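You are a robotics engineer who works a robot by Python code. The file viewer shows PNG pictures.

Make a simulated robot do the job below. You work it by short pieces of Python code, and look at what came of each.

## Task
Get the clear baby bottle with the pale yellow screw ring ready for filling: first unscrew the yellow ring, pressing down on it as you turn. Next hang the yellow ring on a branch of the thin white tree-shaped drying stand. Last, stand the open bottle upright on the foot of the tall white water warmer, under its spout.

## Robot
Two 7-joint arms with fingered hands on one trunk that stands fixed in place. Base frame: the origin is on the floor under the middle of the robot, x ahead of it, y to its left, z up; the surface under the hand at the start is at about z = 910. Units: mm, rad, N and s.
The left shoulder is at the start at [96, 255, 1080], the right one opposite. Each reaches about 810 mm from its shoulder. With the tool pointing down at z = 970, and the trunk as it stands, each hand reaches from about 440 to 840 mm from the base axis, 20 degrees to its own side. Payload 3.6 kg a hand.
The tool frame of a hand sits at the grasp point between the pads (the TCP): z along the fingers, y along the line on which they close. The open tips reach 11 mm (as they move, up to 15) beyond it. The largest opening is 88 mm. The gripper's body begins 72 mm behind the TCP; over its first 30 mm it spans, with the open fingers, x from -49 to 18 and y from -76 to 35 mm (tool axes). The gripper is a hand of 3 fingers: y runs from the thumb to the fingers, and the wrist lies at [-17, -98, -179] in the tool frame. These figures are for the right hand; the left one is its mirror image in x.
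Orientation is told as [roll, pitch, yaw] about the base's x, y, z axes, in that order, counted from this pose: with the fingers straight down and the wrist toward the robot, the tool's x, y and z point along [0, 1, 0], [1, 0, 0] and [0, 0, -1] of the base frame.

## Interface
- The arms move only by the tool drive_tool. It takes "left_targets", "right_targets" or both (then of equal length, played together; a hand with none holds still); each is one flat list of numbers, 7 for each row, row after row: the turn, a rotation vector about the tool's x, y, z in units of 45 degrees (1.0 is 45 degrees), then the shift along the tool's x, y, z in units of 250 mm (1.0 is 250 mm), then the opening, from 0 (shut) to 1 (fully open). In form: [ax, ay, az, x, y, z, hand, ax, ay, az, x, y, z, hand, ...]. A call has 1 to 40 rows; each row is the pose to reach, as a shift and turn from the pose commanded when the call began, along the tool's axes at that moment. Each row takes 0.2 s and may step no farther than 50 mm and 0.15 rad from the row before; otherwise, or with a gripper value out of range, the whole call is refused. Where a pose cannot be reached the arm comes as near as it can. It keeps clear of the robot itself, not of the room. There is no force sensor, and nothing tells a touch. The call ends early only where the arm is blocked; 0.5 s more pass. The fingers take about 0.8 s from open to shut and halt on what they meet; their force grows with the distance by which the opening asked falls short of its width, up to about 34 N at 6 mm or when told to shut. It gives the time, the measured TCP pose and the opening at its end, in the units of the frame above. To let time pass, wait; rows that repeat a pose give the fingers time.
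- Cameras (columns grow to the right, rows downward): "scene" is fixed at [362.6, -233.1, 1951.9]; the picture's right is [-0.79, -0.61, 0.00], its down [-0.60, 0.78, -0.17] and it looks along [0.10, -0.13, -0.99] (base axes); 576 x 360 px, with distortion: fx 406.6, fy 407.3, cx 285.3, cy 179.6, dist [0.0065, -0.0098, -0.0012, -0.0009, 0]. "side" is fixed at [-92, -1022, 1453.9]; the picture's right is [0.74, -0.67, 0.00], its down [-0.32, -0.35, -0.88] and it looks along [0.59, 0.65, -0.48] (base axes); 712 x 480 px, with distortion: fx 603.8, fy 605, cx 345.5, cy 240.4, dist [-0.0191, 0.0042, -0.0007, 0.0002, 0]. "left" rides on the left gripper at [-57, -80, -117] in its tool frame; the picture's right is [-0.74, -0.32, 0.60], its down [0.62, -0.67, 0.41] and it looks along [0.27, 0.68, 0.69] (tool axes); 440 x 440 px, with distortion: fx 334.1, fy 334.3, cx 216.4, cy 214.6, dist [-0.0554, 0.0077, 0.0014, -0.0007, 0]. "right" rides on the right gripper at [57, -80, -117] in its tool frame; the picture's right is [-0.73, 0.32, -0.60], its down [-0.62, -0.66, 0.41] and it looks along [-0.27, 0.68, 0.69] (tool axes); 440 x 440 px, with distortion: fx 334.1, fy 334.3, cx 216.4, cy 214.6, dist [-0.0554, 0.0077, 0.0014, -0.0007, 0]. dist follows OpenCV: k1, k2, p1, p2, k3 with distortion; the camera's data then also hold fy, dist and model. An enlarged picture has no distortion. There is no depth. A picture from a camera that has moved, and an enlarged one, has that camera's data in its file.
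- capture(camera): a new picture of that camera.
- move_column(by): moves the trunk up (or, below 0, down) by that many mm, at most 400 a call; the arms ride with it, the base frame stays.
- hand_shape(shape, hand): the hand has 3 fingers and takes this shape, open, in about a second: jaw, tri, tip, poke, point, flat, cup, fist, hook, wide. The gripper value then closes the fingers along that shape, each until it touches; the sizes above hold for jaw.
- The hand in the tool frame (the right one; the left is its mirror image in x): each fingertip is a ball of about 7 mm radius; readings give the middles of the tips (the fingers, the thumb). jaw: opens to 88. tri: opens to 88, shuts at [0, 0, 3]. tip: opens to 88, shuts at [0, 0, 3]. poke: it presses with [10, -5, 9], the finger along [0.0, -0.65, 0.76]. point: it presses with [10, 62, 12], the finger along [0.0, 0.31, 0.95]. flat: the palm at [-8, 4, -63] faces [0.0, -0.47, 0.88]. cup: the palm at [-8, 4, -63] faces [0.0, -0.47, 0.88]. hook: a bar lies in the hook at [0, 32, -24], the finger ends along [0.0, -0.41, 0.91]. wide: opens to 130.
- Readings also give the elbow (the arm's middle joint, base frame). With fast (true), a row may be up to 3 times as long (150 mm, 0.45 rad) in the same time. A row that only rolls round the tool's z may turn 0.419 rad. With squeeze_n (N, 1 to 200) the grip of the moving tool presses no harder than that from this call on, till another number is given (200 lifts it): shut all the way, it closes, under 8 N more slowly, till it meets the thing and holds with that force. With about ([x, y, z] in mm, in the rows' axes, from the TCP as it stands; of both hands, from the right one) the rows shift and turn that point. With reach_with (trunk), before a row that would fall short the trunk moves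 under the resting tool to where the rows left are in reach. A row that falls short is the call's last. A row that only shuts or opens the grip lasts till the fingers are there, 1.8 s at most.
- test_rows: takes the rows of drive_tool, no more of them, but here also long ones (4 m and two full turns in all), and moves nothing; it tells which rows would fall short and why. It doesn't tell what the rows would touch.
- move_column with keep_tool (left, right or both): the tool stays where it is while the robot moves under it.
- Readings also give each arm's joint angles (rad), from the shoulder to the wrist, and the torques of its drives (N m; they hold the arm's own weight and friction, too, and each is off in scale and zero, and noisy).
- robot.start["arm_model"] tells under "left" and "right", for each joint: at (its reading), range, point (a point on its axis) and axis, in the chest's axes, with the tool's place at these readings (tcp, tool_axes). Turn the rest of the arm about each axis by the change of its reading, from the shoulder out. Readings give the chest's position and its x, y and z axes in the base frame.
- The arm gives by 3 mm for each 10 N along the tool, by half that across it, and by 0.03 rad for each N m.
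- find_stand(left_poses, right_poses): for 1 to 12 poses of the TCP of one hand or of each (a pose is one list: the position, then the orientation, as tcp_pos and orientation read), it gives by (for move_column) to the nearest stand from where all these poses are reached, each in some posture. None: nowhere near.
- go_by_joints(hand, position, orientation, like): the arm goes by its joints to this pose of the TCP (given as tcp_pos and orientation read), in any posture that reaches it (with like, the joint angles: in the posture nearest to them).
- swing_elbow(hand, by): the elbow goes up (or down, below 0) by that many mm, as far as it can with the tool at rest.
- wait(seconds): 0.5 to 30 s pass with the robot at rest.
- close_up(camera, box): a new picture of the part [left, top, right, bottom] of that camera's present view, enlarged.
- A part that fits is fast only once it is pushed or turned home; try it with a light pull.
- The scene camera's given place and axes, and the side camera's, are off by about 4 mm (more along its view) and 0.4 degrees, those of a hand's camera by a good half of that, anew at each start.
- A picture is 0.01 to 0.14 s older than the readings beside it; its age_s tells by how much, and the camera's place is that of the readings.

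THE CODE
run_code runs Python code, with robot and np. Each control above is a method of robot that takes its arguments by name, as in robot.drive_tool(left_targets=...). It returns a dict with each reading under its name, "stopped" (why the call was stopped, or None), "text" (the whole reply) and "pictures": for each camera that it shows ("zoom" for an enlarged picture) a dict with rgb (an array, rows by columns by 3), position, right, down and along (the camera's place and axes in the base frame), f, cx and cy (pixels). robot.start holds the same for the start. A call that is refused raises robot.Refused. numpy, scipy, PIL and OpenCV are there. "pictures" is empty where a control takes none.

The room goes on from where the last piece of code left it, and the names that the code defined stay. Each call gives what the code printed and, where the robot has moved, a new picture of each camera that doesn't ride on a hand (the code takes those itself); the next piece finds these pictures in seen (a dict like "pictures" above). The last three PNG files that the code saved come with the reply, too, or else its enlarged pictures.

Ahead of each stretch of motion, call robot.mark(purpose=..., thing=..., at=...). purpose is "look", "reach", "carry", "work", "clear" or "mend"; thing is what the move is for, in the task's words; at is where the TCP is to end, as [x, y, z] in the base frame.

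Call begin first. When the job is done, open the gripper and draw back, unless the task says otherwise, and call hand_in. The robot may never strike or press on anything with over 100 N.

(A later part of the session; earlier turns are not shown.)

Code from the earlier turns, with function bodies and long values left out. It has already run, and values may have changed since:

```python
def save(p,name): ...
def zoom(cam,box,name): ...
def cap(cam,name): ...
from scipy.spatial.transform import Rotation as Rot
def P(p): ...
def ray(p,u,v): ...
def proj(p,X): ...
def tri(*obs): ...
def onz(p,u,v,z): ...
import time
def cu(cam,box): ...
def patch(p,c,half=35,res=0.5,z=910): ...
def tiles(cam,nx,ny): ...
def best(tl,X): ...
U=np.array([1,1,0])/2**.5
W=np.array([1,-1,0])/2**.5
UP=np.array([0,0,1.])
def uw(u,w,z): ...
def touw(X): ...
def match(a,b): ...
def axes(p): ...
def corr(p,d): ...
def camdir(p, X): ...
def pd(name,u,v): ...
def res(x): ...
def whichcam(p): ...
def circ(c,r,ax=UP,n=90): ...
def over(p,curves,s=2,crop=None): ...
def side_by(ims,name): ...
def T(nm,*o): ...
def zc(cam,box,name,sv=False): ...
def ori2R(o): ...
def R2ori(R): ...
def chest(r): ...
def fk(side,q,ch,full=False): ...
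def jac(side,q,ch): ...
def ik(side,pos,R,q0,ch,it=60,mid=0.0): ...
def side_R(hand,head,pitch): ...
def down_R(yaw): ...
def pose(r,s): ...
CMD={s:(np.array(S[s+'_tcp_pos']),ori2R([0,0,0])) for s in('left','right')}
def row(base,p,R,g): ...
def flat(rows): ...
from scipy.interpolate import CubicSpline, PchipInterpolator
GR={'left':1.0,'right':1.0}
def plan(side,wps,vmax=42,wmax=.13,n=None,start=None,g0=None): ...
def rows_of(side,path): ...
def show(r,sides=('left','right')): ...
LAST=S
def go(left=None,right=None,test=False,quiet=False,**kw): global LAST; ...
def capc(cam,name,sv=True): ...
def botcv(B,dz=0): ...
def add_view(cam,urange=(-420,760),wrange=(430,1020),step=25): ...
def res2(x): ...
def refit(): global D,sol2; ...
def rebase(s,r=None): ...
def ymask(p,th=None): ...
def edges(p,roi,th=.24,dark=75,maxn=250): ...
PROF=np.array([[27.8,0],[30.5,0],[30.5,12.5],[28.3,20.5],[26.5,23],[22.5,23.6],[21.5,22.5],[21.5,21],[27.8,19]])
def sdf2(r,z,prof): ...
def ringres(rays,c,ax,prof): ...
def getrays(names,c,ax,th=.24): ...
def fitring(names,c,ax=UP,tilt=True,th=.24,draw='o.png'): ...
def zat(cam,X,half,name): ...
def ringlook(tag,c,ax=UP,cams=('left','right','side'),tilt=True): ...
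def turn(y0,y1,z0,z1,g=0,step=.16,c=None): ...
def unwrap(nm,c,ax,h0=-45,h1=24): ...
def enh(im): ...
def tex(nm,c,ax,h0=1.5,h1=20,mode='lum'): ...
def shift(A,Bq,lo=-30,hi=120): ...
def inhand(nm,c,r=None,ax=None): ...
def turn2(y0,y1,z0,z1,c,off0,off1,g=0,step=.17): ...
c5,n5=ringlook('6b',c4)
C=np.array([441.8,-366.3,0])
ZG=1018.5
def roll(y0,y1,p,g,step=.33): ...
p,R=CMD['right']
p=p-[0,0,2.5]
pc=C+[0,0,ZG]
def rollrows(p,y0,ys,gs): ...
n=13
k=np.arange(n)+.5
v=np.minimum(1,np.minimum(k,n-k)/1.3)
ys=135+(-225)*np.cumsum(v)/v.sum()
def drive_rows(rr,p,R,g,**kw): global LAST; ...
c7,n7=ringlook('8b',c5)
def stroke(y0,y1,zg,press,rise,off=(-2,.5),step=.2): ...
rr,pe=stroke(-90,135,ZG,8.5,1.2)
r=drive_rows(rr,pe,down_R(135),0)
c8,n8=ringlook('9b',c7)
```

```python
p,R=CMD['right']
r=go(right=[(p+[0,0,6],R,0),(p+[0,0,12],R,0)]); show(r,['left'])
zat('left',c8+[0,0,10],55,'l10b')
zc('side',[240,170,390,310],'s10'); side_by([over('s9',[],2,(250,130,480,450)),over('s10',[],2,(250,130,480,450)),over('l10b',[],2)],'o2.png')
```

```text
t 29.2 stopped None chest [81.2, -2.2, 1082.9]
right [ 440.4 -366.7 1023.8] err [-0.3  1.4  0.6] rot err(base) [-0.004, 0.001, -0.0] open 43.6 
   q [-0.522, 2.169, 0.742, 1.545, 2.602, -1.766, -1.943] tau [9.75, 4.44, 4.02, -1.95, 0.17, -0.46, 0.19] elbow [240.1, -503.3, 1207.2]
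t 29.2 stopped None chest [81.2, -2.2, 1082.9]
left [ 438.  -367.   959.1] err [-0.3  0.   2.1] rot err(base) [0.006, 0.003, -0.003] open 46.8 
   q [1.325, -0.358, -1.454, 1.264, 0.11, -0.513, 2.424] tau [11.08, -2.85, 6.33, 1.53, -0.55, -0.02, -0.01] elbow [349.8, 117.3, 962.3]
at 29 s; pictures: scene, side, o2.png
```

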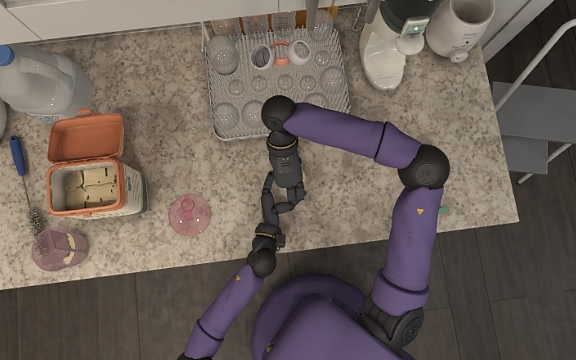

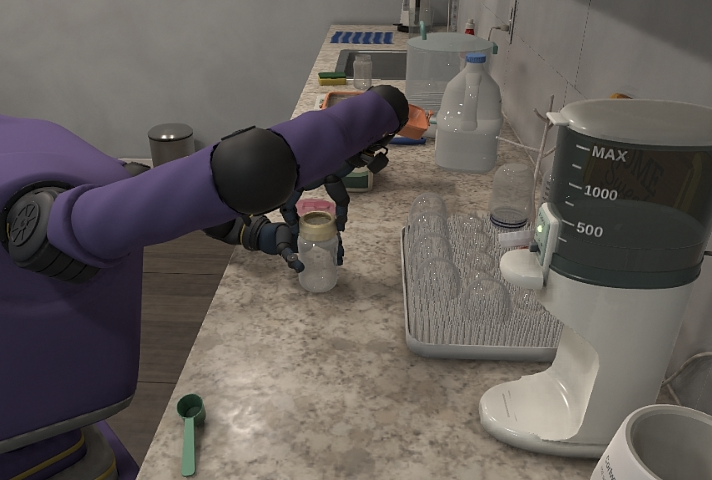

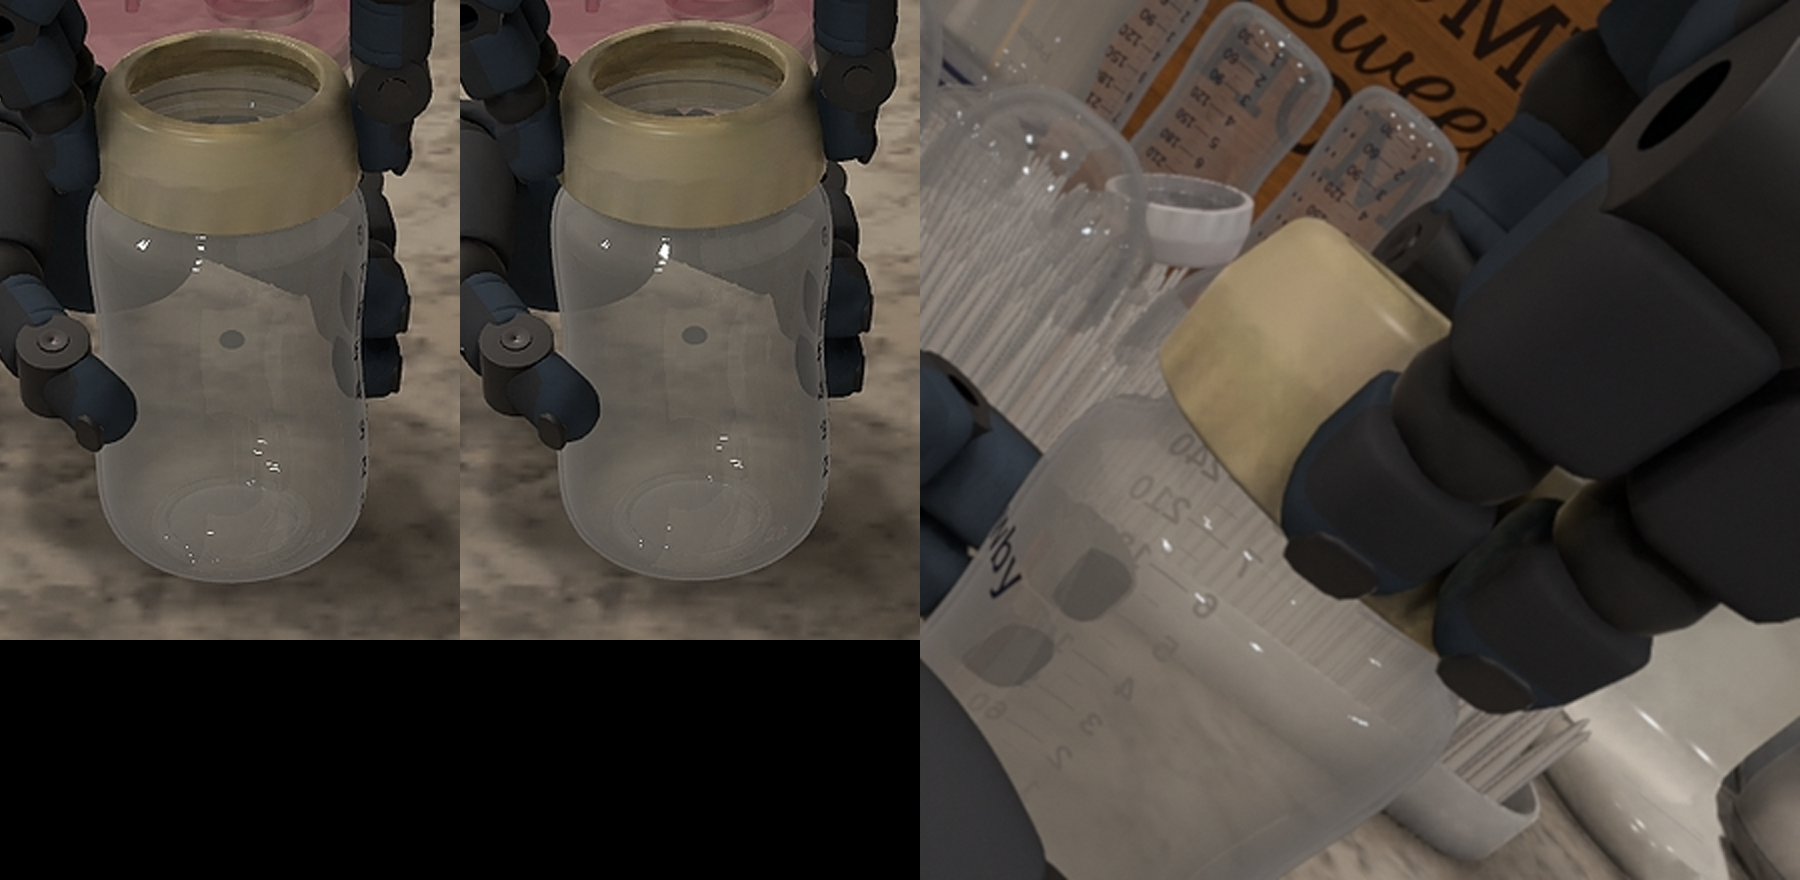

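```python
tipL=T('tipL',('s_tree2',100,316),('t_tree2',193,298),('r_br',53.5,137))
tipS=T('tipS',('s_tree2',324,151),('r_br',308,90.5))
top=T('top',('s_tree2',428,70),('r_br',402,45))
tipB=T('tipB lower back',('r_br',270,176),('r_tree',266,165)) if False else None
def onplane(p,u,v,A,Bp):
    o,d=ray(p,u,v); n=np.cross(np.array(Bp)-A,UP); return o+d*((A-o)@n)/(d@n)
trunk=lambda z: top+[0,0,z-top[2]]
print('trunk',[touw(onplane('s_tree2',u,v,top,top+W)) for u,v in[(428,70),(407,195),(382,330),(347,475)]])
print('trunk r',[touw(onplane('r_br',u,v,top,top+U)) for u,v in[(402,45),(325,107),(220,198),(90,305)]])
BL=np.array([onplane('s_tree2',u,v,tipL,top) for u,v in[(100,316),(160,339),(230,364),(300,384),(358,398)]]); print([touw(x) for x in BL])
BS=np.array([onplane('s_tree2',u,v,tipS,top) for u,v in[(324,151),(340,178),(360,198),(380,211),(398,220)]]); print([touw(x) for x in BS])
ub=T('upbottle',('t_up',224,139),('s_up',333,90),('r_br',62,333))
def dense(Pn,step=1.5):
    s=np.r_[0,np.cumsum(np.linalg.norm(np.diff(Pn,axis=0),axis=1))]; return CubicSpline(s,Pn)(np.arange(0,s[-1]+3,step))
UBP=np.array([[0,0],[19,0],[26,-6.5],[31,-14],[33.5,-25],[34,-50],[36,-75],[0,-75]],float)
cv=[dense(BL,4),dense(BS,4),np.array([trunk(z) for z in range(1040,1188,5)])]+[circ(ub+[0,0,h],r_,n=40) for r_,h in UBP[1:6]]
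side_by([over('s_tree2',cv,2,(80,40,500,481)),over('r_br',cv,2)],'o.png'); side_by([over('s_up',cv,2,(160,40,460,440)),over('t_up',cv,2,(100,50,380,350)),over('r_up',cv,2,(0,60,400,400))],'o2.png')
```

```text
tipL [ 764.8 -458.  1113.4] uw [ 216.9  864.7 1113.4] [0.3, 0.3, 0.5]
tipS [ 793.1 -504.5 1166.5] uw [ 204.1  917.5 1166.5] [0.4, 0.4]
top [ 817.9 -517.9 1187.2] uw [ 212.1  944.6 1187.2] [0.5, 0.5]
trunk [array([ 212.1,  944.6, 1187.8]), array([ 212.1,  944.6, 1152.4]), array([ 212.1,  944. , 1112.7]), array([ 212.1,  940.9, 1068.3])]
trunk r [array([ 212. ,  944.6, 1186.7]), array([ 213.4,  944.6, 1159.4]), array([ 213.6,  944.6, 1117.6]), array([ 215.7,  944.6, 1059.7])]
[array([ 216.9,  864.6, 1113.7]), array([ 215.9,  882.4, 1107.5]), array([ 214.6,  903. , 1100.8]), array([ 213.4,  923.6, 1095.5]), array([ 212.4,  940.4, 1092. ])]
[array([ 204.1,  917.6, 1166.9]), array([ 205.9,  923.6, 1158.8]), array([ 208. ,  930.6, 1152.5]), array([ 210. ,  937.3, 1148.3]), array([ 211.7,  943.2, 1145.2])]
upbottle [ 760.5 -503.3 1075.4] uw [ 181.9  893.6 1075.4] [0.9, 0.9, 1.2]
at 29 s; pictures: o.png, o2.png
```

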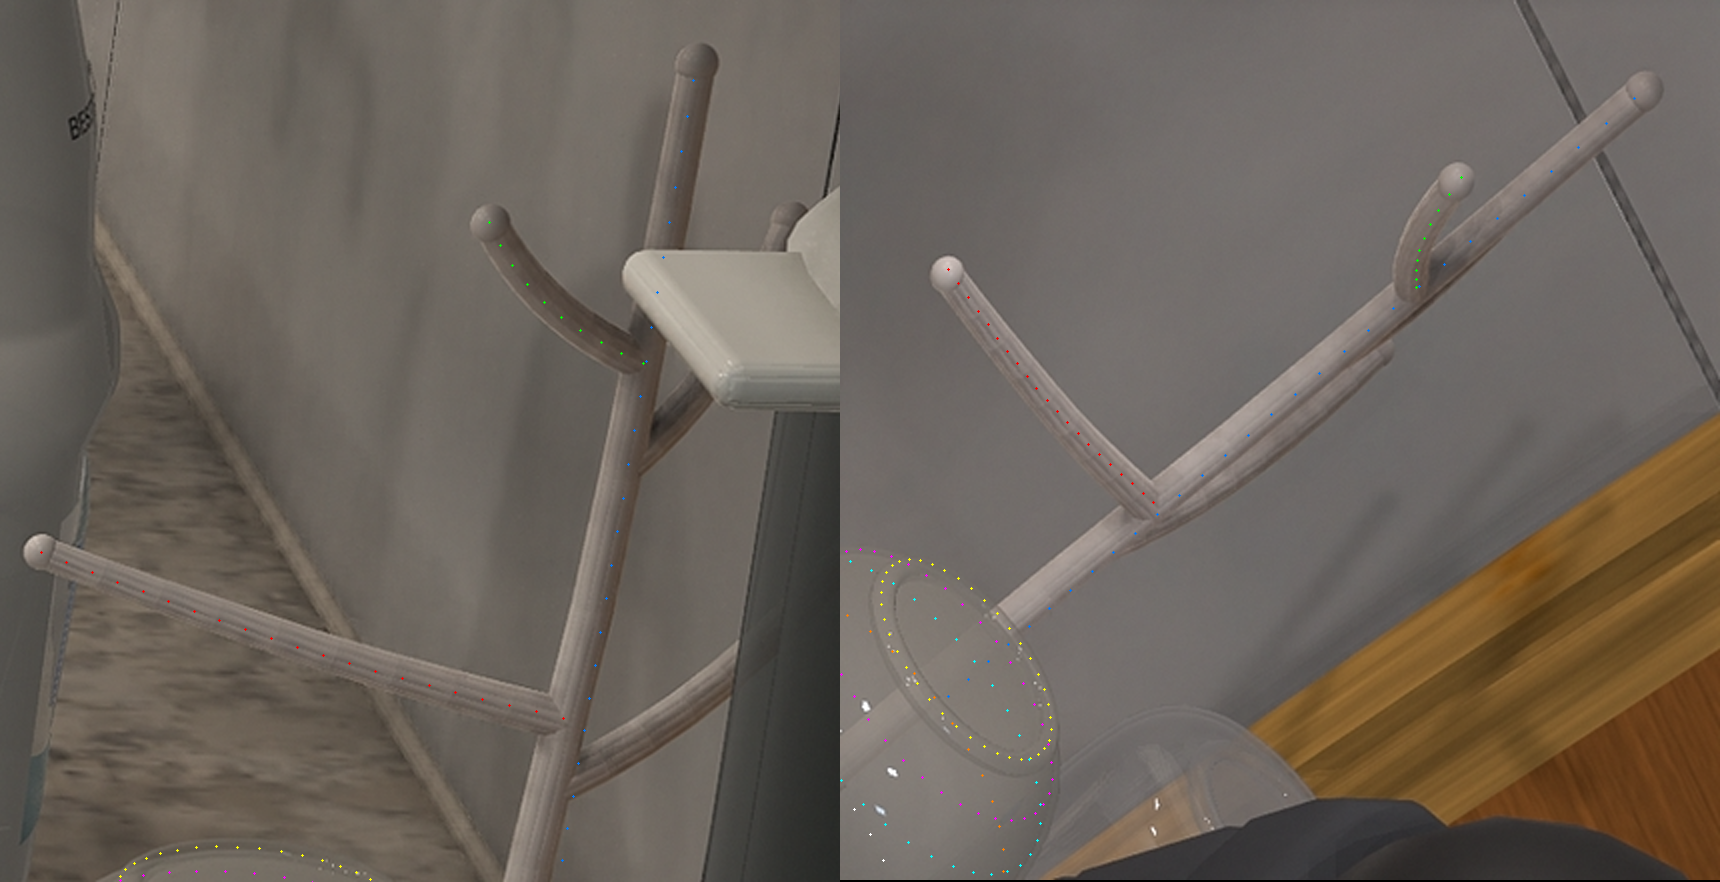

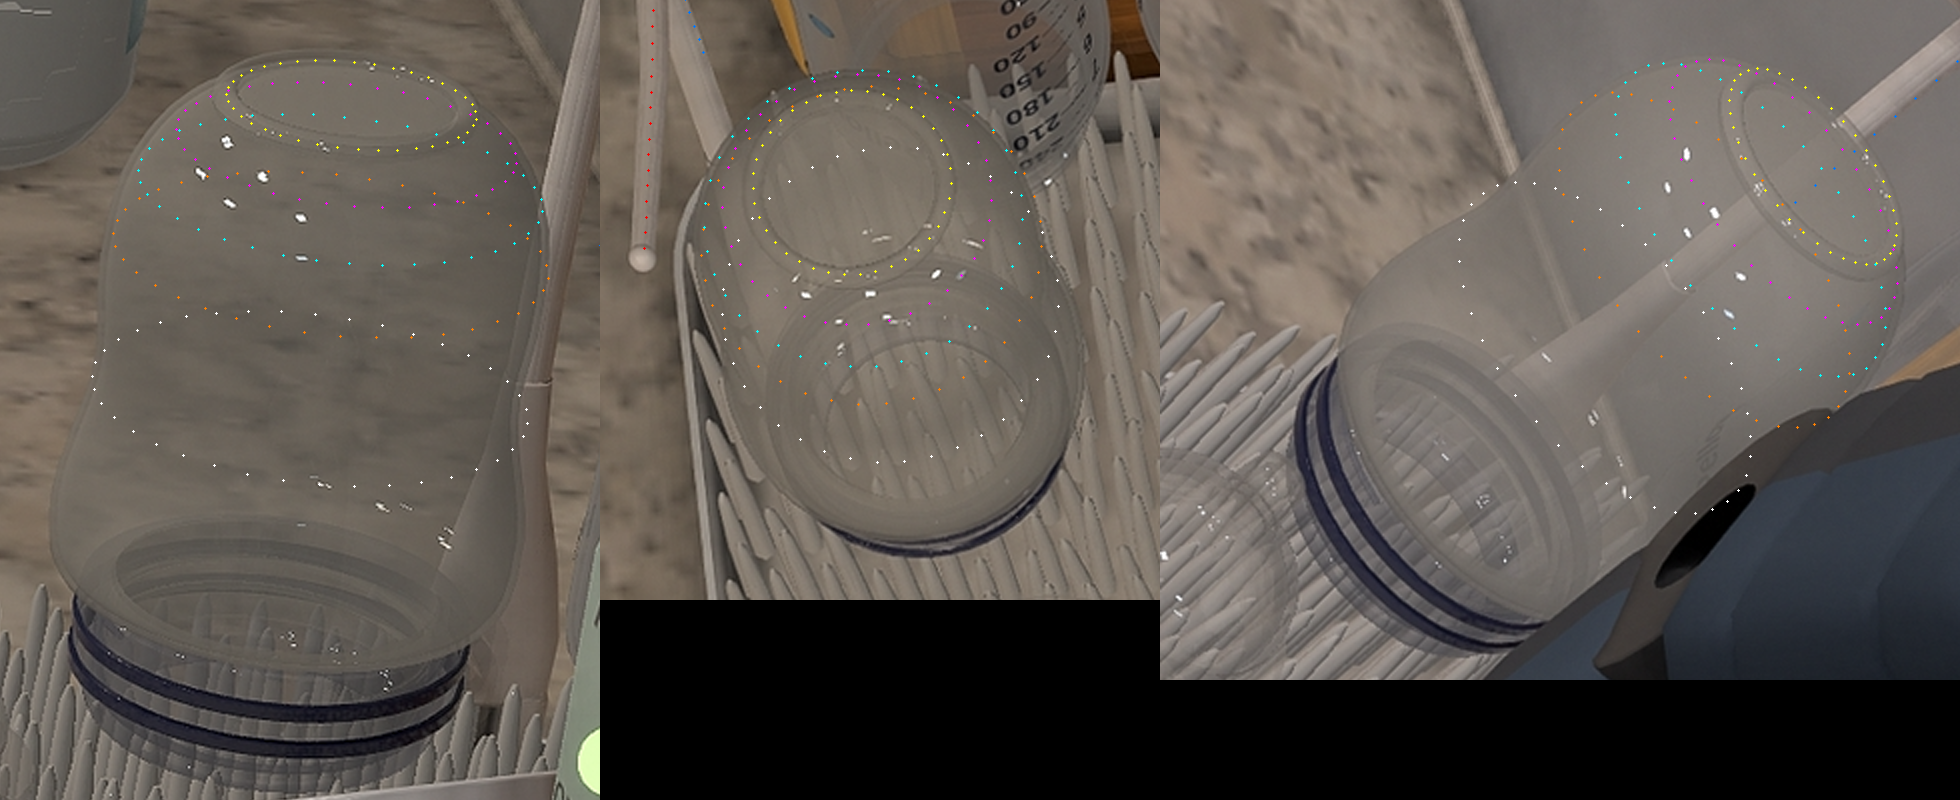

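```python
from scipy.ndimage import map_coordinates
def mkgrid(prof,r1,z0,z1,h=.25):
    r=np.arange(0,r1,h);z=np.arange(z0,z1,h);g=sdf2(*np.meshgrid(r,z,indexing='ij'),prof); gr,gz=np.gradient(g,h); return (g,gr,gz,z0,h)
def look(G,r,z):
    g,gr,gz,z0,h=G; i=np.clip(r/h,0,g.shape[0]-1.001); j=np.clip((z-z0)/h,0,g.shape[1]-1.001); a=i.astype(int);b=j.astype(int)
    return g[a,b]+gr[a,b]*(i-a)*h+gz[a,b]*(j-b)*h,gr[a,b],gz[a,b]
UBP2=UBP.copy();UBP2[0,0]=-5;UBP2[-1,0]=-5; GB=mkgrid(UBP2,60,-70,20)
PL_=PROF; PCONE=np.array([[27.8,0],[30.5,0],[30.5,12.5],[28.3,20.5],[26.5,23],[22.5,23.6],[21.5,22.5]]); PTUBE=np.array([[27,0],[30.5,0],[30.5,12.5],[28.3,20.5],[26.5,23.6],[24.5,23.6]])
HC=13.0
def sim(c,ax,sph,rad,prof,mu,T_=2.0,bottle=True):
    G=mkgrid(prof,45,-12,36); N=len(c); dt=2.5e-4
    R=np.array([Rot.align_vectors([a],[[0,0,1]])[0].as_matrix() for a in ax]); x=c+ax*HC; v=np.zeros((N,3)); w=np.zeros((N,3))
    Ia,It=27.5**2,27.5**2/2+50; k=9810/.12; cd=120
    th=np.linspace(0,2*np.pi,30,endpoint=False); RP=np.array([[r*np.cos(t),r*np.sin(t),h-HC] for t in th for r,h in[(30.5,0),(30.5,12.5),(27,23)]])
    K=len(sph)+(len(RP) if bottle else 0); st=np.zeros((N,K,3)); fb=np.zeros(N); cnt=0
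    for it in range(int(T_/dt)):
        a=R[:,:,2]; d=sph[None]-x[:,None]; z=np.einsum('nkj,nj->nk',d,a); rv=d-z[...,None]*a[:,None]; r=np.linalg.norm(rv,axis=2)+1e-9
        s,gr,gz=look(G,r,z+HC); n=-(gr[...,None]*rv/r[...,None]+gz[...,None]*a[:,None]); pen=rad-s; arm=d+n*rad[None,:,None]
        if bottle:
            ar2=np.einsum('nij,kj->nki',R,RP); q=x[:,None]+ar2-ub; r2=np.hypot(q[...,0],q[...,1])+1e-9; s2,g1,g2=look(GB,r2,q[...,2])
            n=np.concatenate([n,np.stack([g1*q[...,0]/r2,g1*q[...,1]/r2,g2],-1)],1); pen=np.concatenate([pen,-s2],1); arm=np.concatenate([arm,ar2],1)
        m=pen>0; st[~m]=0; I,J=np.nonzero(m); F=np.zeros((N,3));Tq=np.zeros((N,3))
        if len(I):
            nn=n[I,J];nn/=np.linalg.norm(nn,axis=1,keepdims=True)+1e-9; aa=arm[I,J]; vc=v[I]+np.cross(w[I],aa); vn=(vc*nn).sum(1); vt=vc-vn[:,None]*nn
            fn=np.maximum(0,k*np.minimum(pen[I,J],.8)-cd*vn); e=st[I,J]+vt*dt; e-=(e*nn).sum(1)[:,None]*nn; ft=-k*e-cd*.5*vt; fm=np.linalg.norm(ft,axis=1)+1e-9; sc=np.minimum(1,mu[I]*fn/fm); ft*=sc[:,None]; st[I,J]=e*sc[:,None]
            f=fn[:,None]*nn+ft; np.add.at(F,I,f); np.add.at(Tq,I,np.cross(aa,f))
            if it>T_/dt*.85: np.add.at(fb,I,fn*(J>=len(sph)))
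        if it>T_/dt*.85: cnt+=1
        F[:,2]-=9810; v+=dt*(F-3*v); ta=(Tq*a).sum(1)[:,None]*a; w+=dt*(ta/Ia+(Tq-ta)/It-3*w); x+=dt*v
        if it%2: R=Rot.from_rotvec(w*dt*2).as_matrix()@R
        fallen=x[:,2]<1000; v[fallen]=0;w[fallen]=0
    return x-R[:,:,2]*HC,R[:,:,2],fb/cnt/9810
def axis_of(head,tilt): # ring's top direction: back toward the robot, tilted up; head from +w toward +u
    h,t=np.radians(head),np.radians(tilt); return -(np.cos(h)*W+np.sin(h)*U)*np.cos(t)+UP*np.sin(t)
def upn(a): n=UP-a*a[2]; return n/np.linalg.norm(n)
SL=dense(BL,1.5)[:30]; radL=np.full(len(SL),2.7); radL[0]=3
cases=[]
for s_ in(3,6,9,12,18):
  for head in(0,-20):
    for mu in(.3,.8):
        a=axis_of(head,22); pb=SL[int(s_/1.5)]; cases.append((pb-a*22-upn(a)*(21.5-2.7-2),a,mu,(s_,head)))
t0=time.time()
for prof,nm in((PROF,'L'),):
    c,a,fb=sim(np.array([k[0] for k in cases]),np.array([k[1] for k in cases]),SL,radL,prof,np.array([k[2] for k in cases]),1.5)
    for k,cc,aa,f in zip(cases,c,a,fb): print(nm,k[3],k[2],'c',touw(cc),'ax',np.round([aa@U,aa@W,aa[2]],2),'tip beyond skirt',round((tipL-cc)@aa,1),'bottle force',round(f,2))
print(time.time()-t0)
```

```text
L (3, 0) 0.3 c [217.7 916.2 999.9] ax [ 0.91  0.4  -0.07] tip beyond skirt -29.7 bottle force 0.0
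L (3, 0) 0.8 c [ 210.3  878.5 1087. ] ax [ 0.45 -0.81  0.38] tip beyond skirt 24.2 bottle force 0.0
L (3, -20) 0.3 c [ 208.8  888.6 1082.1] ax [ 0.57 -0.7   0.43] tip beyond skirt 34.8 bottle force 0.1
L (3, -20) 0.8 c [ 212.2  880.7 1086.8] ax [ 0.32 -0.87  0.37] tip beyond skirt 25.4 bottle force 0.0
L (6, 0) 0.3 c [ 218.6  914.4 1001. ] ax [ 0.85  0.51 -0.16] tip beyond skirt -45.0 bottle force 0.0
L (6, 0) 0.8 c [ 214.6  880.3 1087.1] ax [ 0.15 -0.92  0.37] tip beyond skirt 24.4 bottle force 0.0
L (6, -20) 0.3 c [ 218.9  915.9 1001.5] ax [ 0.9   0.39 -0.18] tip beyond skirt -42.5 bottle force 0.0
L (6, -20) 0.8 c [ 210.8  882.8 1085.6] ax [ 0.41 -0.83  0.38] tip beyond skirt 28.2 bottle force 0.0
L (9, 0) 0.3 c [ 204.5  903.8 1060.5] ax [0.78 0.04 0.62] tip beyond skirt 40.8 bottle force 0.11
L (9, 0) 0.8 c [ 212.1  880.8 1086.9] ax [ 0.32 -0.87  0.37] tip beyond skirt 25.4 bottle force 0.0
L (9, -20) 0.3 c [219.5 915.4 999.8] ax [ 0.89  0.44 -0.11] tip beyond skirt -37.0 bottle force 0.0
L (9, -20) 0.8 c [ 207.4  883.8 1084.6] ax [ 0.63 -0.68  0.38] tip beyond skirt 29.9 bottle force 0.0
L (12, 0) 0.3 c [ 219.9  914.3 1001.1] ax [ 0.88  0.45 -0.13] tip beyond skirt -39.5 bottle force 0.0
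L (12, 0) 0.8 c [ 210.2  882.5 1086.2] ax [ 0.42 -0.83  0.36] tip beyond skirt 27.5 bottle force 0.0
L (12, -20) 0.3 c [ 208.4  890.  1081.3] ax [ 0.61 -0.66  0.44] tip beyond skirt 36.0 bottle force 0.14
L (12, -20) 0.8 c [ 207.2  885.2 1084.3] ax [ 0.64 -0.67  0.37] tip beyond skirt 30.8 bottle force 0.0
L (18, 0) 0.3 c [ 224.9  911.  1001.2] ax [ 0.74  0.66 -0.14] tip beyond skirt -52.3 bottle force 0.0
L (18, 0) 0.8 c [ 229.7  885.8 1086.2] ax [-0.21 -0.86  0.46] tip beyond skirt 33.4 bottle force 0.82
L (18, -20) 0.3 c [ 211.   889.  1081.1] ax [ 0.48 -0.73  0.49] tip beyond skirt 36.5 bottle force 0.23
L (18, -20) 0.8 c [ 207.4  887.5 1083.4] ax [ 0.62 -0.69  0.38] tip beyond skirt 33.0 bottle force 0.0
4.838416337966919
at 29 s; pictures: none, as the robot has not moved
```

```python
SLf=dense(BL,1.5); SSf=dense(BS,1.2); TRK=np.array([trunk(z) for z in np.arange(1040,1188,2.)])
def ringpts(c,a): return np.vstack([circ(c+a*h,r_,a,60) for r_,h in[(30.5,0),(30.5,6),(30.5,12.5),(27,23)]])
def dbot(c,a):
    q=ringpts(c,a)-ub; return sdf2(np.hypot(q[:,0],q[:,1]),q[:,2],UBP2).min()
def report(nm,cases,c,a,fb,tip):
    for k,cc,aa,f in zip(cases,c,a,fb):
        d=tip-cc; print(nm,k[3],k[2],'FELL' if cc[2]<1020 else '', 'c',touw(cc),'ax',np.round([aa@U,aa@W,aa[2]],2),'tip h',round(d@aa,1),'r',round(np.linalg.norm(d-(d@aa)*aa),1),'Fb',round(f,2),'gap',round(dbot(cc,aa),1))
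sph=np.vstack([SLf,TRK[:45]]); rad=np.r_[np.full(len(SLf),2.7),np.full(45,3.5)]; rad[0]=3
cases=[]
for s_ in(4.5,9,13.5):
  for head in(0,-25):
    for mu in(.3,.5,1.):
        a=axis_of(head,22); pb=SLf[int(s_/1.5)]; cases.append((pb-a*22-upn(a)*(21.5-2.7-2),a,mu,(s_,head)))
A_=lambda i:np.array([k[i] for k in cases])
for prof,nm in((PROF,'L'),(PTUBE,'tube')): report(nm,cases,*sim(A_(0),A_(1),sph,rad,prof,A_(2),2),tipL)
sph=np.vstack([SSf,TRK[20:],SLf[25:]]); rad=np.r_[np.full(len(SSf),2.8),np.full(len(TRK)-20,3.4),np.full(len(SLf)-25,2.7)]; rad[0]=3.2
cases=[]
for tilt in(20,45):
  for gap in(1,4):
    for mu in(.3,.5,1.):
        a=axis_of(16,tilt); c=tipS-upn(a)*16.5
        best_=None
        for s_ in np.arange(0,40,.25):
            cc=c-a*s_; q=TRK-cc; z=q@a; dd=sdf2(np.sqrt((q*q).sum(1)-z*z),z,PROF).min()-3.4
            if dd<gap: break
        cases.append((cc,a,mu,(tilt,gap,float(s_))))
for prof,nm in((PROF,'S L'),(PCONE,'S cone'),(PTUBE,'S tube')): report(nm,cases,*sim(A_(0),A_(1),sph,rad,prof,A_(2),2,bottle=False),tipS)
```

```text
L (4.5, 0) 0.3  c [ 210.5  890.3 1081.1] ax [ 0.54 -0.7   0.47] tip h 36.5 r 20.2 Fb 0.09 gap -0.3
L (4.5, 0) 0.5  c [ 210.5  879.5 1087.1] ax [ 0.44 -0.82  0.36] tip h 24.6 r 18.6 Fb 0.0 gap 5.0
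L (4.5, 0) 1.0  c [ 215.4  879.9 1087.6] ax [ 0.1  -0.93  0.36] tip h 23.7 r 18.5 Fb 0.0 gap 0.1
L (4.5, -25) 0.3  c [ 209.3  889.5 1081.7] ax [ 0.57 -0.69  0.44] tip h 35.5 r 20.5 Fb 0.13 gap -0.3
L (4.5, -25) 0.5  c [ 211.1  881.7 1086.2] ax [ 0.39 -0.84  0.38] tip h 26.8 r 18.5 Fb 0.0 gap 2.4
L (4.5, -25) 1.0  c [ 211.1  881.6 1086.3] ax [ 0.39 -0.84  0.37] tip h 26.7 r 18.6 Fb 0.0 gap 2.5
L (9, 0) 0.3  c [ 209.3  889.6 1081.8] ax [ 0.58 -0.69  0.43] tip h 35.3 r 20.8 Fb 0.1 gap -0.1
L (9, 0) 0.5  c [ 210.5  881.1 1086.5] ax [ 0.42 -0.83  0.37] tip h 26.2 r 18.6 Fb 0.0 gap 3.2
L (9, 0) 1.0  c [ 213.6  881.2 1086.8] ax [ 0.22 -0.9   0.37] tip h 25.5 r 18.5 Fb 0.0 gap 0.8
L (9, -25) 0.3  c [ 208.8  888.4 1082.1] ax [ 0.56 -0.71  0.43] tip h 34.8 r 19.9 Fb 0.09 gap -0.1
L (9, -25) 0.5  c [ 208.3  885.  1084.5] ax [ 0.58 -0.72  0.38] tip h 30.7 r 19.6 Fb 0.0 gap 1.6
L (9, -25) 1.0  c [ 209.   884.8 1084.5] ax [ 0.52 -0.76  0.39] tip h 30.6 r 19.1 Fb 0.0 gap 1.3
L (13.5, 0) 0.3  c [ 209.5  889.5 1081.7] ax [ 0.57 -0.69  0.44] tip h 35.4 r 20.6 Fb 0.06 gap -0.0
L (13.5, 0) 0.5  c [ 209.9  884.  1085.2] ax [ 0.45 -0.81  0.38] tip h 29.5 r 18.7 Fb 0.0 gap 0.8
L (13.5, 0) 1.0  c [ 209.9  882.8 1085.6] ax [ 0.47 -0.8   0.38] tip h 28.3 r 18.8 Fb 0.0 gap 2.4
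L (13.5, -25) 0.3  c [ 210.6  889.7 1081.1] ax [ 0.52 -0.71  0.48] tip h 36.5 r 19.6 Fb 0.24 gap -0.1
L (13.5, -25) 0.5  c [ 207.5  887.7 1083.1] ax [ 0.61 -0.69  0.39] tip h 33.4 r 20.5 Fb 0.0 gap -0.0
L (13.5, -25) 1.0  c [ 207.6  884.7 1084.2] ax [ 0.63 -0.68  0.38] tip h 30.7 r 20.0 Fb 0.0 gap 2.8
tube (4.5, 0) 0.3  c [ 211.   885.3 1081.9] ax [ 0.49 -0.79  0.37] tip h 31.0 r 22.3 Fb 0.08 gap -0.3
tube (4.5, 0) 0.5  c [ 215.9  877.5 1085. ] ax [ 0.07 -0.92  0.38] tip h 22.7 r 21.4 Fb 0.0 gap 0.4
tube (4.5, 0) 1.0  c [ 212.9  877.  1085. ] ax [ 0.28 -0.88  0.37] tip h 22.7 r 21.4 Fb 0.0 gap 4.0
tube (4.5, -25) 0.3  c [ 210.4  883.4 1082.5] ax [ 0.43 -0.82  0.37] tip h 29.6 r 21.7 Fb 0.13 gap -0.3
tube (4.5, -25) 0.5  c [ 210.3  882.2 1082.9] ax [ 0.45 -0.81  0.36] tip h 28.4 r 21.8 Fb 0.0 gap 1.1
tube (4.5, -25) 1.0  c [ 210.8  881.8 1082.9] ax [ 0.41 -0.83  0.37] tip h 28.2 r 21.6 Fb 0.0 gap 1.1
tube (9, 0) 0.3  c [ 210.8  884.  1082.1] ax [ 0.44 -0.82  0.37] tip h 30.2 r 21.8 Fb 0.02 gap -0.5
tube (9, 0) 0.5  c [ 212.7  879.4 1083.8] ax [ 0.28 -0.88  0.38] tip h 25.5 r 21.5 Fb 0.0 gap 1.5
tube (9, 0) 1.0  c [ 208.2  882.1 1084.1] ax [ 0.6  -0.74  0.31] tip h 27.2 r 22.3 Fb 0.0 gap 2.3
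tube (9, -25) 0.3  c [ 210.2  885.8 1082. ] ax [ 0.53 -0.77  0.36] tip h 31.1 r 22.7 Fb 0.05 gap -0.2
tube (9, -25) 0.5  c [ 210.3  885.5 1082.1] ax [ 0.52 -0.77  0.36] tip h 30.9 r 22.5 Fb 0.06 gap -0.2
tube (9, -25) 1.0  c [ 210.5  885.3 1082. ] ax [ 0.5  -0.78  0.37] tip h 30.9 r 22.3 Fb 0.18 gap -0.3
tube (13.5, 0) 0.3  c [ 211.8  883.2 1082.1] ax [ 0.37 -0.84  0.39] tip h 29.8 r 21.5 Fb 0.1 gap -0.3
tube (13.5, 0) 0.5  c [ 212.5  881.  1083.3] ax [ 0.29 -0.88  0.38] tip h 27.1 r 21.5 Fb 0.0 gap 0.2
tube (13.5, 0) 1.0  c [ 210.9  879.7 1083.6] ax [ 0.42 -0.83  0.38] tip h 26.2 r 21.6 Fb 0.0 gap 3.2
tube (13.5, -25) 0.3  c [ 214.5  888.9 1080.4] ax [ 0.48 -0.76  0.44] tip h 34.1 r 22.9 Fb 0.13 gap -0.2
tube (13.5, -25) 0.5  c [ 213.5  889.7 1080.4] ax [ 0.53 -0.73  0.43] tip h 34.2 r 23.6 Fb 0.22 gap -0.0
tube (13.5, -25) 1.0  c [ 208.8  888.5 1082.8] ax [ 0.69 -0.65  0.33] tip h 31.0 r 24.7 Fb 0.04 gap 0.0
S L (20, 1, 20.5) 0.3  c [ 208.   931.  1141.9] ax [-0.26 -0.9   0.35] tip h 21.8 r 18.0 Fb 0.0 gap 41.1
S L (20, 1, 20.5) 0.5  c [ 207.7  930.2 1142.3] ax [-0.26 -0.9   0.35] tip h 20.8 r 18.0 Fb 0.0 gap 41.2
S L (20, 1, 20.5) 1.0  c [ 207.7  930.2 1142.3] ax [-0.26 -0.9   0.35] tip h 20.8 r 18.0 Fb 0.0 gap 41.2
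S L (20, 4, 17.25) 0.3  c [ 207.6  930.  1140.1] ax [-0.27 -0.95  0.14] tip h 16.5 r 24.4 Fb 0.0 gap 37.5
S L (20, 4, 17.25) 0.5  c [ 207.7  930.2 1140.3] ax [-0.27 -0.95  0.13] tip h 16.3 r 24.3 Fb 0.0 gap 37.6
S L (20, 4, 17.25) 1.0  c [ 206.9  927.5 1141.9] ax [-0.26 -0.9   0.35] tip h 18.3 r 19.4 Fb 0.0 gap 39.9
S L (45, 1, 19.75) 0.3  c [ 204.9  920.9 1137.2] ax [-0.19 -0.68  0.71] tip h 23.1 r 18.3 Fb 0.0 gap 40.3
S L (45, 1, 19.75) 0.5  c [ 205.2  921.8 1137.9] ax [-0.2  -0.71  0.67] tip h 22.5 r 18.2 Fb 0.0 gap 40.0
S L (45, 1, 19.75) 1.0  c [ 205.7  923.6 1138.7] ax [-0.22 -0.76  0.61] tip h 22.0 r 18.1 Fb 0.0 gap 39.3
S L (45, 4, 15.5) 0.3  c [ 207.8  929.9 1140.5] ax [-0.29 -0.95  0.11] tip h 15.7 r 24.3 Fb 0.0 gap 37.7
S L (45, 4, 15.5) 0.5  c [ 207.8  929.9 1140.5] ax [-0.29 -0.95  0.12] tip h 15.9 r 24.3 Fb 0.0 gap 37.6
S L (45, 4, 15.5) 1.0  c [ 207.4  929.  1142.2] ax [-0.26 -0.89  0.37] tip h 20.0 r 18.2 Fb 0.0 gap 40.7
S cone (20, 1, 20.5) 0.3  c [ 207.5  929.6 1141.7] ax [-0.26 -0.89  0.37] tip h 20.9 r 18.3 Fb 0.0 gap 40.4
S cone (20, 1, 20.5) 0.5  c [ 207.5  929.6 1141.7] ax [-0.26 -0.89  0.37] tip h 20.9 r 18.3 Fb 0.0 gap 40.4
S cone (20, 1, 20.5) 1.0  c [ 207.5  929.6 1141.7] ax [-0.26 -0.89  0.37] tip h 20.9 r 18.3 Fb 0.0 gap 40.4
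S cone (20, 4, 17.25) 0.3  c [ 207.5  929.6 1143. ] ax [-0.26 -0.92  0.28] tip h 18.6 r 19.0 Fb 0.0 gap 41.6
S cone (20, 4, 17.25) 0.5  c [ 207.5  929.6 1143. ] ax [-0.26 -0.92  0.28] tip h 18.6 r 19.0 Fb 0.0 gap 41.6
S cone (20, 4, 17.25) 1.0  c [ 207.5  929.6 1143. ] ax [-0.26 -0.92  0.28] tip h 18.6 r 19.0 Fb 0.0 gap 41.6
S cone (45, 1, 19.75) 0.3  c [ 205.3  922.2 1138.1] ax [-0.21 -0.72  0.66] tip h 22.4 r 18.1 Fb 0.0 gap 39.9
S cone (45, 1, 19.75) 0.5  c [ 205.7  923.6 1138.7] ax [-0.22 -0.76  0.61] tip h 22.0 r 18.1 Fb 0.0 gap 39.3
S cone (45, 1, 19.75) 1.0  c [ 205.4  922.4 1138.4] ax [-0.21 -0.73  0.65] tip h 22.1 r 18.1 Fb 0.0 gap 39.9
S cone (45, 4, 15.5) 0.3  c [ 207.4  929.2 1141.9] ax [-0.26 -0.9   0.36] tip h 20.2 r 18.5 Fb 0.0 gap 40.5
S cone (45, 4, 15.5) 0.5  c [ 207.4  929.2 1141.8] ax [-0.26 -0.89  0.37] tip h 20.4 r 18.5 Fb 0.0 gap 40.4
S cone (45, 4, 15.5) 1.0  c [ 207.4  929.2 1141.7] ax [-0.26 -0.89  0.38] tip h 20.6 r 18.4 Fb 0.0 gap 40.3
S tube (20, 1, 20.5) 0.3  c [ 207.7  930.1 1139.1] ax [-0.26 -0.9   0.35] tip h 21.8 r 21.2 Fb 0.0 gap 38.1
S tube (20, 1, 20.5) 0.5  c [ 207.7  930.1 1139.2] ax [-0.26 -0.9   0.34] tip h 21.6 r 21.2 Fb 0.0 gap 38.3
S tube (20, 1, 20.5) 1.0  c [ 207.7  930.1 1139.2] ax [-0.26 -0.9   0.34] tip h 21.6 r 21.2 Fb 0.0 gap 38.3
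S tube (20, 4, 17.25) 0.3  c [ 207.7  930.  1140.5] ax [-0.27 -0.92  0.27] tip h 19.6 r 21.4 Fb 0.0 gap 39.2
S tube (20, 4, 17.25) 0.5  c [ 207.7  930.  1140.5] ax [-0.26 -0.92  0.28] tip h 19.7 r 21.4 Fb 0.0 gap 39.2
S tube (20, 4, 17.25) 1.0  c [ 207.7  930.  1140.5] ax [-0.26 -0.92  0.28] tip h 19.7 r 21.4 Fb 0.0 gap 39.2
S tube (45, 1, 19.75) 0.3  c [ 204.9  920.7 1131.5] ax [-0.19 -0.67  0.71] tip h 27.2 r 22.2 Fb 0.0 gap 34.8
S tube (45, 1, 19.75) 0.5  c [ 204.9  920.7 1131.6] ax [-0.19 -0.68  0.71] tip h 27.2 r 22.2 Fb 0.0 gap 34.8
S tube (45, 1, 19.75) 1.0  c [ 205.2  921.8 1132.6] ax [-0.2  -0.71  0.67] tip h 26.0 r 22.1 Fb 0.0 gap 34.7
S tube (45, 4, 15.5) 0.3  c [ 205.3  921.9 1132.5] ax [-0.21 -0.71  0.67] tip h 26.2 r 22.2 Fb 0.0 gap 34.6
S tube (45, 4, 15.5) 0.5  c [ 207.9  930.8 1138.5] ax [-0.26 -0.89  0.36] tip h 23.1 r 21.1 Fb 0.0 gap 37.9
S tube (45, 4, 15.5) 1.0  c [ 206.7  926.8 1136.5] ax [-0.24 -0.83  0.5 ] tip h 23.4 r 21.1 Fb 0.0 gap 35.6
at 29 s; pictures: none, as the robot has not moved
```

```python
CH=chest(LAST); qR=LAST['right_joint angles']; qL=LAST['left_joint angles']
zat('right',c8+[0,0,14],55,'r10b'); 
cc,nn=fitring(['r10b','s10'],c8+[0,0,4],th=.15,tilt=True,draw=None); p,R=pose(LAST,'right'); print(R.T@(cc-p),R.T@nn); OFF=inhand('r10b',cc); print(OFF)
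def hangR(head,tilt,roll):
    z=-axis_of(head,tilt); left=np.cross(UP,z);left/=np.linalg.norm(left); up=np.cross(z,left)
    y=np.cos(np.radians(roll))*left+np.sin(np.radians(roll))*up; return np.stack([np.cross(y,z),y,z],1)
def hangpose(s_,head,tilt,roll,clear):
    a=axis_of(head,tilt); pb=SLf[0]+(SLf[6]-SLf[0])/np.linalg.norm(SLf[6]-SLf[0])*s_; c=pb-a*22-upn(a)*(21.5-2.8-clear); R=hangR(head,tilt,roll); return c-R@OFF,R
for roll_ in(-30,-10,10,30,50):
    ph,Rh=hangpose(9,-22,22,roll_,1.5); pp,_=hangpose(-40,-22,22,roll_,12)
    p0,R0_=CMD['right']; path=plan('right',[(p0+[0,0,45],R0_,0),(pp,Rh,0),(ph,Rh,0)]); q=qR; mx=0
    for w_ in path: q,e,pts=ik('right',w_[0],w_[1],q,CH,mid=.05); mx=max(mx,e)
    print(roll_,len(path),q,round(mx,1),'tcp',touw(ph),'wrist',touw(pts[5]),'elbow',touw(pts[3]),'cam',touw(ph+Rh@[57,-80,-117]),'thumb',touw(ph+Rh@[0,-42,3]))
print('domes',[touw(tri(*o)[0]) for o in [(('t_tree',478,260),('s_warm2',240,92))]], [touw(onz('scene0',u,v,990)) for u,v in[(226,117),(255,114),(286,111),(315,106),(333,80)]])
```

```text
ring [ 442.9  -365.42 1010.27] axis [0.003, 0.0, 1.0] med res 0.13 {'r10b': 126, 's10': 140}
[-2.72 -0.84 13.52] [ 0. -0. -1.]
ring [ 442.6  -364.85 1009.09] axis [0.001, 0.004, 1.0] med res 0.15 {'r10b': 126}
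[-2.9 -0.2 14.7]
-30 24 [-1.12  2.54  1.56  0.86  0.98 -1.09 -0.92] 3.5 tcp [ 215.5  872.  1089.6] wrist [ 195.1  710.1 1214.2] elbow [ -32.9  545.2 1146.6] cam [ 166.8  731.6 1124.8] thumb [ 177.8  868.3 1108. ]
-10 26 [-0.87  2.52  0.94  1.06  1.01 -0.81 -0.21] 0.0 tcp [ 216.4  872.3 1089.4] wrist [ 187.3  695.1 1187.5] elbow [ -54.7  536.3 1192. ] cam [ 180.8  723.8 1094. ] thumb [ 176.   861.9 1095. ]
10 29 [-0.88  2.49  0.9   1.18  0.63 -0.86  0.41] 0.0 tcp [ 217.4  872.7 1089.4] wrist [ 187.5  681.6 1156.1] elbow [ -62.5  539.3 1187.9] cam [ 203.9  722.  1068.3] thumb [ 179.   857.3 1081.6]
30 32 [-0.92  2.51  0.88  1.21  0.37 -1.03  0.9 ] 0.0 tcp [ 218.2  873.2 1089.8] wrist [ 198.8  672.6 1125. ] elbow [ -53.6  541.2 1177.9] cam [ 233.5  726.3 1050.8] thumb [ 186.3  854.8 1069.2]
50 35 [-1.06  2.54  1.02  1.15  0.18 -1.24  1.2 ] 0.0 tcp [ 218.7  873.7 1090.5] wrist [ 219.6  669.2 1098.1] elbow [ -37.2  545.8 1148.7] cam [ 265.9  736.2 1043.5] thumb [ 197.2  855.  1059.5]
domes [array([ -75.8,  801.7, 1016.4])] [array([194.4, 748.5, 990. ]), array([123. , 747.1, 990. ]), array([ 46.5, 745.1, 990. ]), array([-26. , 748.8, 990. ]), array([-80., 810., 990.])]
at 29 s; pictures: 203_zoom.png
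```

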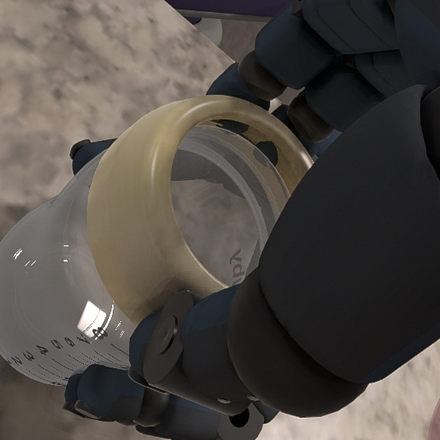

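```python
OFF=np.array([-2.8,-.4,14.0])
HEAD,TILT,ROLL=-22,22,-5
pp,Rh=hangpose(-42,HEAD,TILT,ROLL,13); ph,_=hangpose(9,HEAD,TILT,ROLL,1.5); print(touw(pp),touw(ph))
p0,R0_=CMD['right']
lift=[(p0+[0,0,d],R0_,0) for d in(5,14,26)]
car=plan('right',[(p0+[22,-6,62],Rot.from_rotvec(.1*Rot.from_matrix(Rh@R0_.T).as_rotvec()).as_matrix()@R0_,0),(pp-Rh[:,2]*35+[0,0,4],Rot.from_rotvec(.93*Rot.from_matrix(Rh@R0_.T).as_rotvec()).as_matrix()@R0_,0),(pp,Rh,0)],start=lift[-1][:2],wmax=.125)
pr=lift+car
pL,RL_=CMD['left']
back=plan('left',[(pL-RL_[:,2]*75+[0,0,8],RL_,1),(np.array([465,-140,1070.]),side_R('left',-85,35),1)],g0=1,vmax=28)
pl=[(pL,RL_,0)]*3+[(pL,RL_,1)]*3+back; pl+=[pl[-1]]*(len(pr)-len(pl)); print(len(pr),len(pl),len(back))
q=qR
for w_ in pr:
    q,e,pts=ik('right',w_[0],w_[1],q,CH,mid=.05); print(touw(w_[0]),'wrist',touw(pts[5]),'cam',touw(w_[0]+w_[1]@[57,-80,-117]),round(e,1))
go(pl,pr,test=True)
```

```text
[ 217.9  829.  1116.6] [ 216.6  873.1 1089.2]
22 22 12
[  51.4  571.9 1028.2] wrist [  68.2  669.7 1207.1] cam [  -5.6  651.9 1145.2] 0.0
[  51.4  571.9 1037.2] wrist [  68.2  669.7 1216.1] cam [  -5.6  651.9 1154.2] 0.0
[  51.4  571.9 1049.2] wrist [  68.2  669.7 1228.1] cam [  -5.6  651.9 1166.2] 0.0
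[  52.9  574.8 1055.4] wrist [  65.5  669.9 1236.1] cam [  -7.2  651.4 1173.1] 0.0
[  57.6  583.5 1074.3] wrist [  57.9  669.6 1259.9] cam [ -11.4  649.3 1193.7] 0.0
[  65.5  595.7 1087.5] wrist [  50.2  668.1 1278.3] cam [ -14.2  646.1 1207.8] 0.0
[  75.5  609.  1094.4] wrist [  45.8  665.9 1288.7] cam [ -13.3  642.9 1214. ] 0.0
[  87.   623.  1100.7] wrist [  44.4  663.  1296.7] cam [  -9.3  639.9 1218.1] 0.0
[  99.7  637.8 1106.4] wrist [  45.8  659.6 1302.5] cam [  -2.3  637.2 1220.2] 0.0
[ 113.3  653.1 1111.5] wrist [  50.   655.8 1306. ] cam [   7.6  634.8 1220.2] 0.0
[ 127.5  668.8 1116. ] wrist [  56.7  651.8 1307.2] cam [  19.9  632.9 1218.4] 0.0
[ 142.   684.7 1120. ] wrist [  65.9  647.6 1306.3] cam [  34.6  631.7 1214.8] 0.0
[ 156.5  700.8 1123.5] wrist [  77.2  643.6 1303.2] cam [  51.2  631.3 1209.5] 0.0
[ 170.7  716.8 1126.4] wrist [  90.5  639.8 1298.1] cam [  69.4  631.7 1202.8] 0.0
[ 184.3  732.6 1128.8] wrist [ 105.3  636.4 1291.2] cam [  88.8  633.2 1194.7] 0.0
[ 196.9  748.  1130.8] wrist [ 121.5  633.6 1282.6] cam [ 109.1  635.6 1185.4] 0.0
[ 208.3  763.  1132.2] wrist [ 138.5  631.5 1272.5] cam [ 129.8  639.2 1175.2] 0.0
[ 218.2  777.4 1133.2] wrist [ 156.1  630.2 1261.1] cam [ 150.5  644.  1164.2] 0.0
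[ 226.1  790.9 1133.7] wrist [ 173.8  629.9 1248.6] cam [ 170.6  649.9 1152.7] 0.0
[ 229.1  806.2 1130.9] wrist [ 188.3  633.3 1232.4] cam [ 186.9  659.6 1138. ] 0.0
[ 220.6  823.4 1120.1] wrist [ 187.6  644.3 1213.4] cam [ 186.9  674.4 1120.1] 0.0
[ 217.9  829.  1116.6] wrist [ 187.5  648.  1207.1] cam [ 187.   679.4 1114.3] 0.0
every row is in reach
left fingertips at the last pose, as now bent (base frame): [[503.0, -144.0, 1077.0], [502.0, -132.0, 1061.0], [433.0, -143.0, 1070.0]]
right fingertips at the last pose, as now bent (base frame): [[769.0, -416.0, 1103.0], [774.0, -423.0, 1122.0], [711.0, -447.0, 1120.0]]
at 29 s; pictures: scene, side
```

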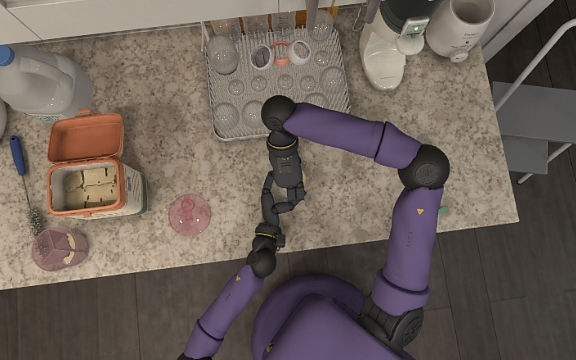

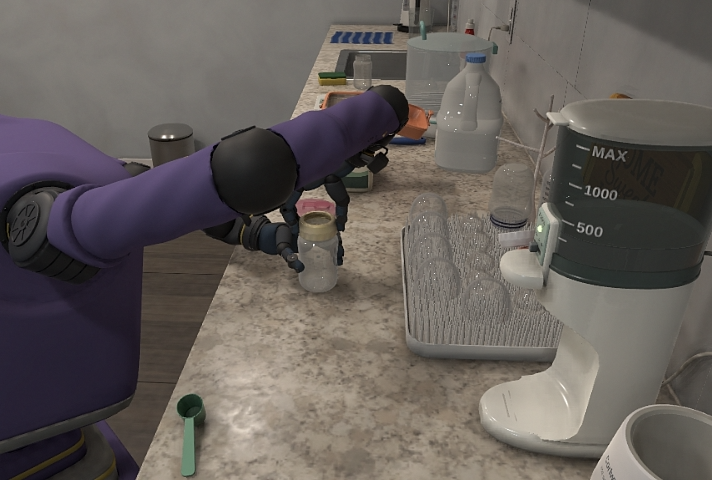

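```python
robot.mark(purpose='carry',thing='yellow ring',at=[float(x) for x in ph])
r=go(right=lift); show(r,['left'])
zc('side',[240,160,390,300],'s11'); side_by([over('s11',[],2,(150,60,560,481))],'o2.png')
```

```text
t 30.2 stopped None chest [81.1, -2.2, 1083.0]
right [ 441.1 -366.8 1048.3] err [ 0.4  1.3 -0.9] rot err(base) [-0.004, 0.001, -0.0] open 43.6 
   q [-0.489, 2.19, 0.759, 1.506, 2.632, -1.824, -1.922] tau [9.37, 5.3, 4.22, -2.0, 0.33, -0.16, 0.12] elbow [238.7, -495.8, 1219.5]
t 30.2 stopped None chest [81.1, -2.2, 1083.0]
left [ 439.2 -366.7  957.7] err [0.9 0.3 0.7] rot err(base) [0.004, 0.003, -0.001] open 46.5 
   q [1.323, -0.356, -1.452, 1.265, 0.11, -0.511, 2.424] tau [10.83, -4.72, 6.18, 1.39, -0.52, 0.26, -0.11] elbow [353.5, 117.7, 957.7]
at 30 s; pictures: scene, side, o2.png
```

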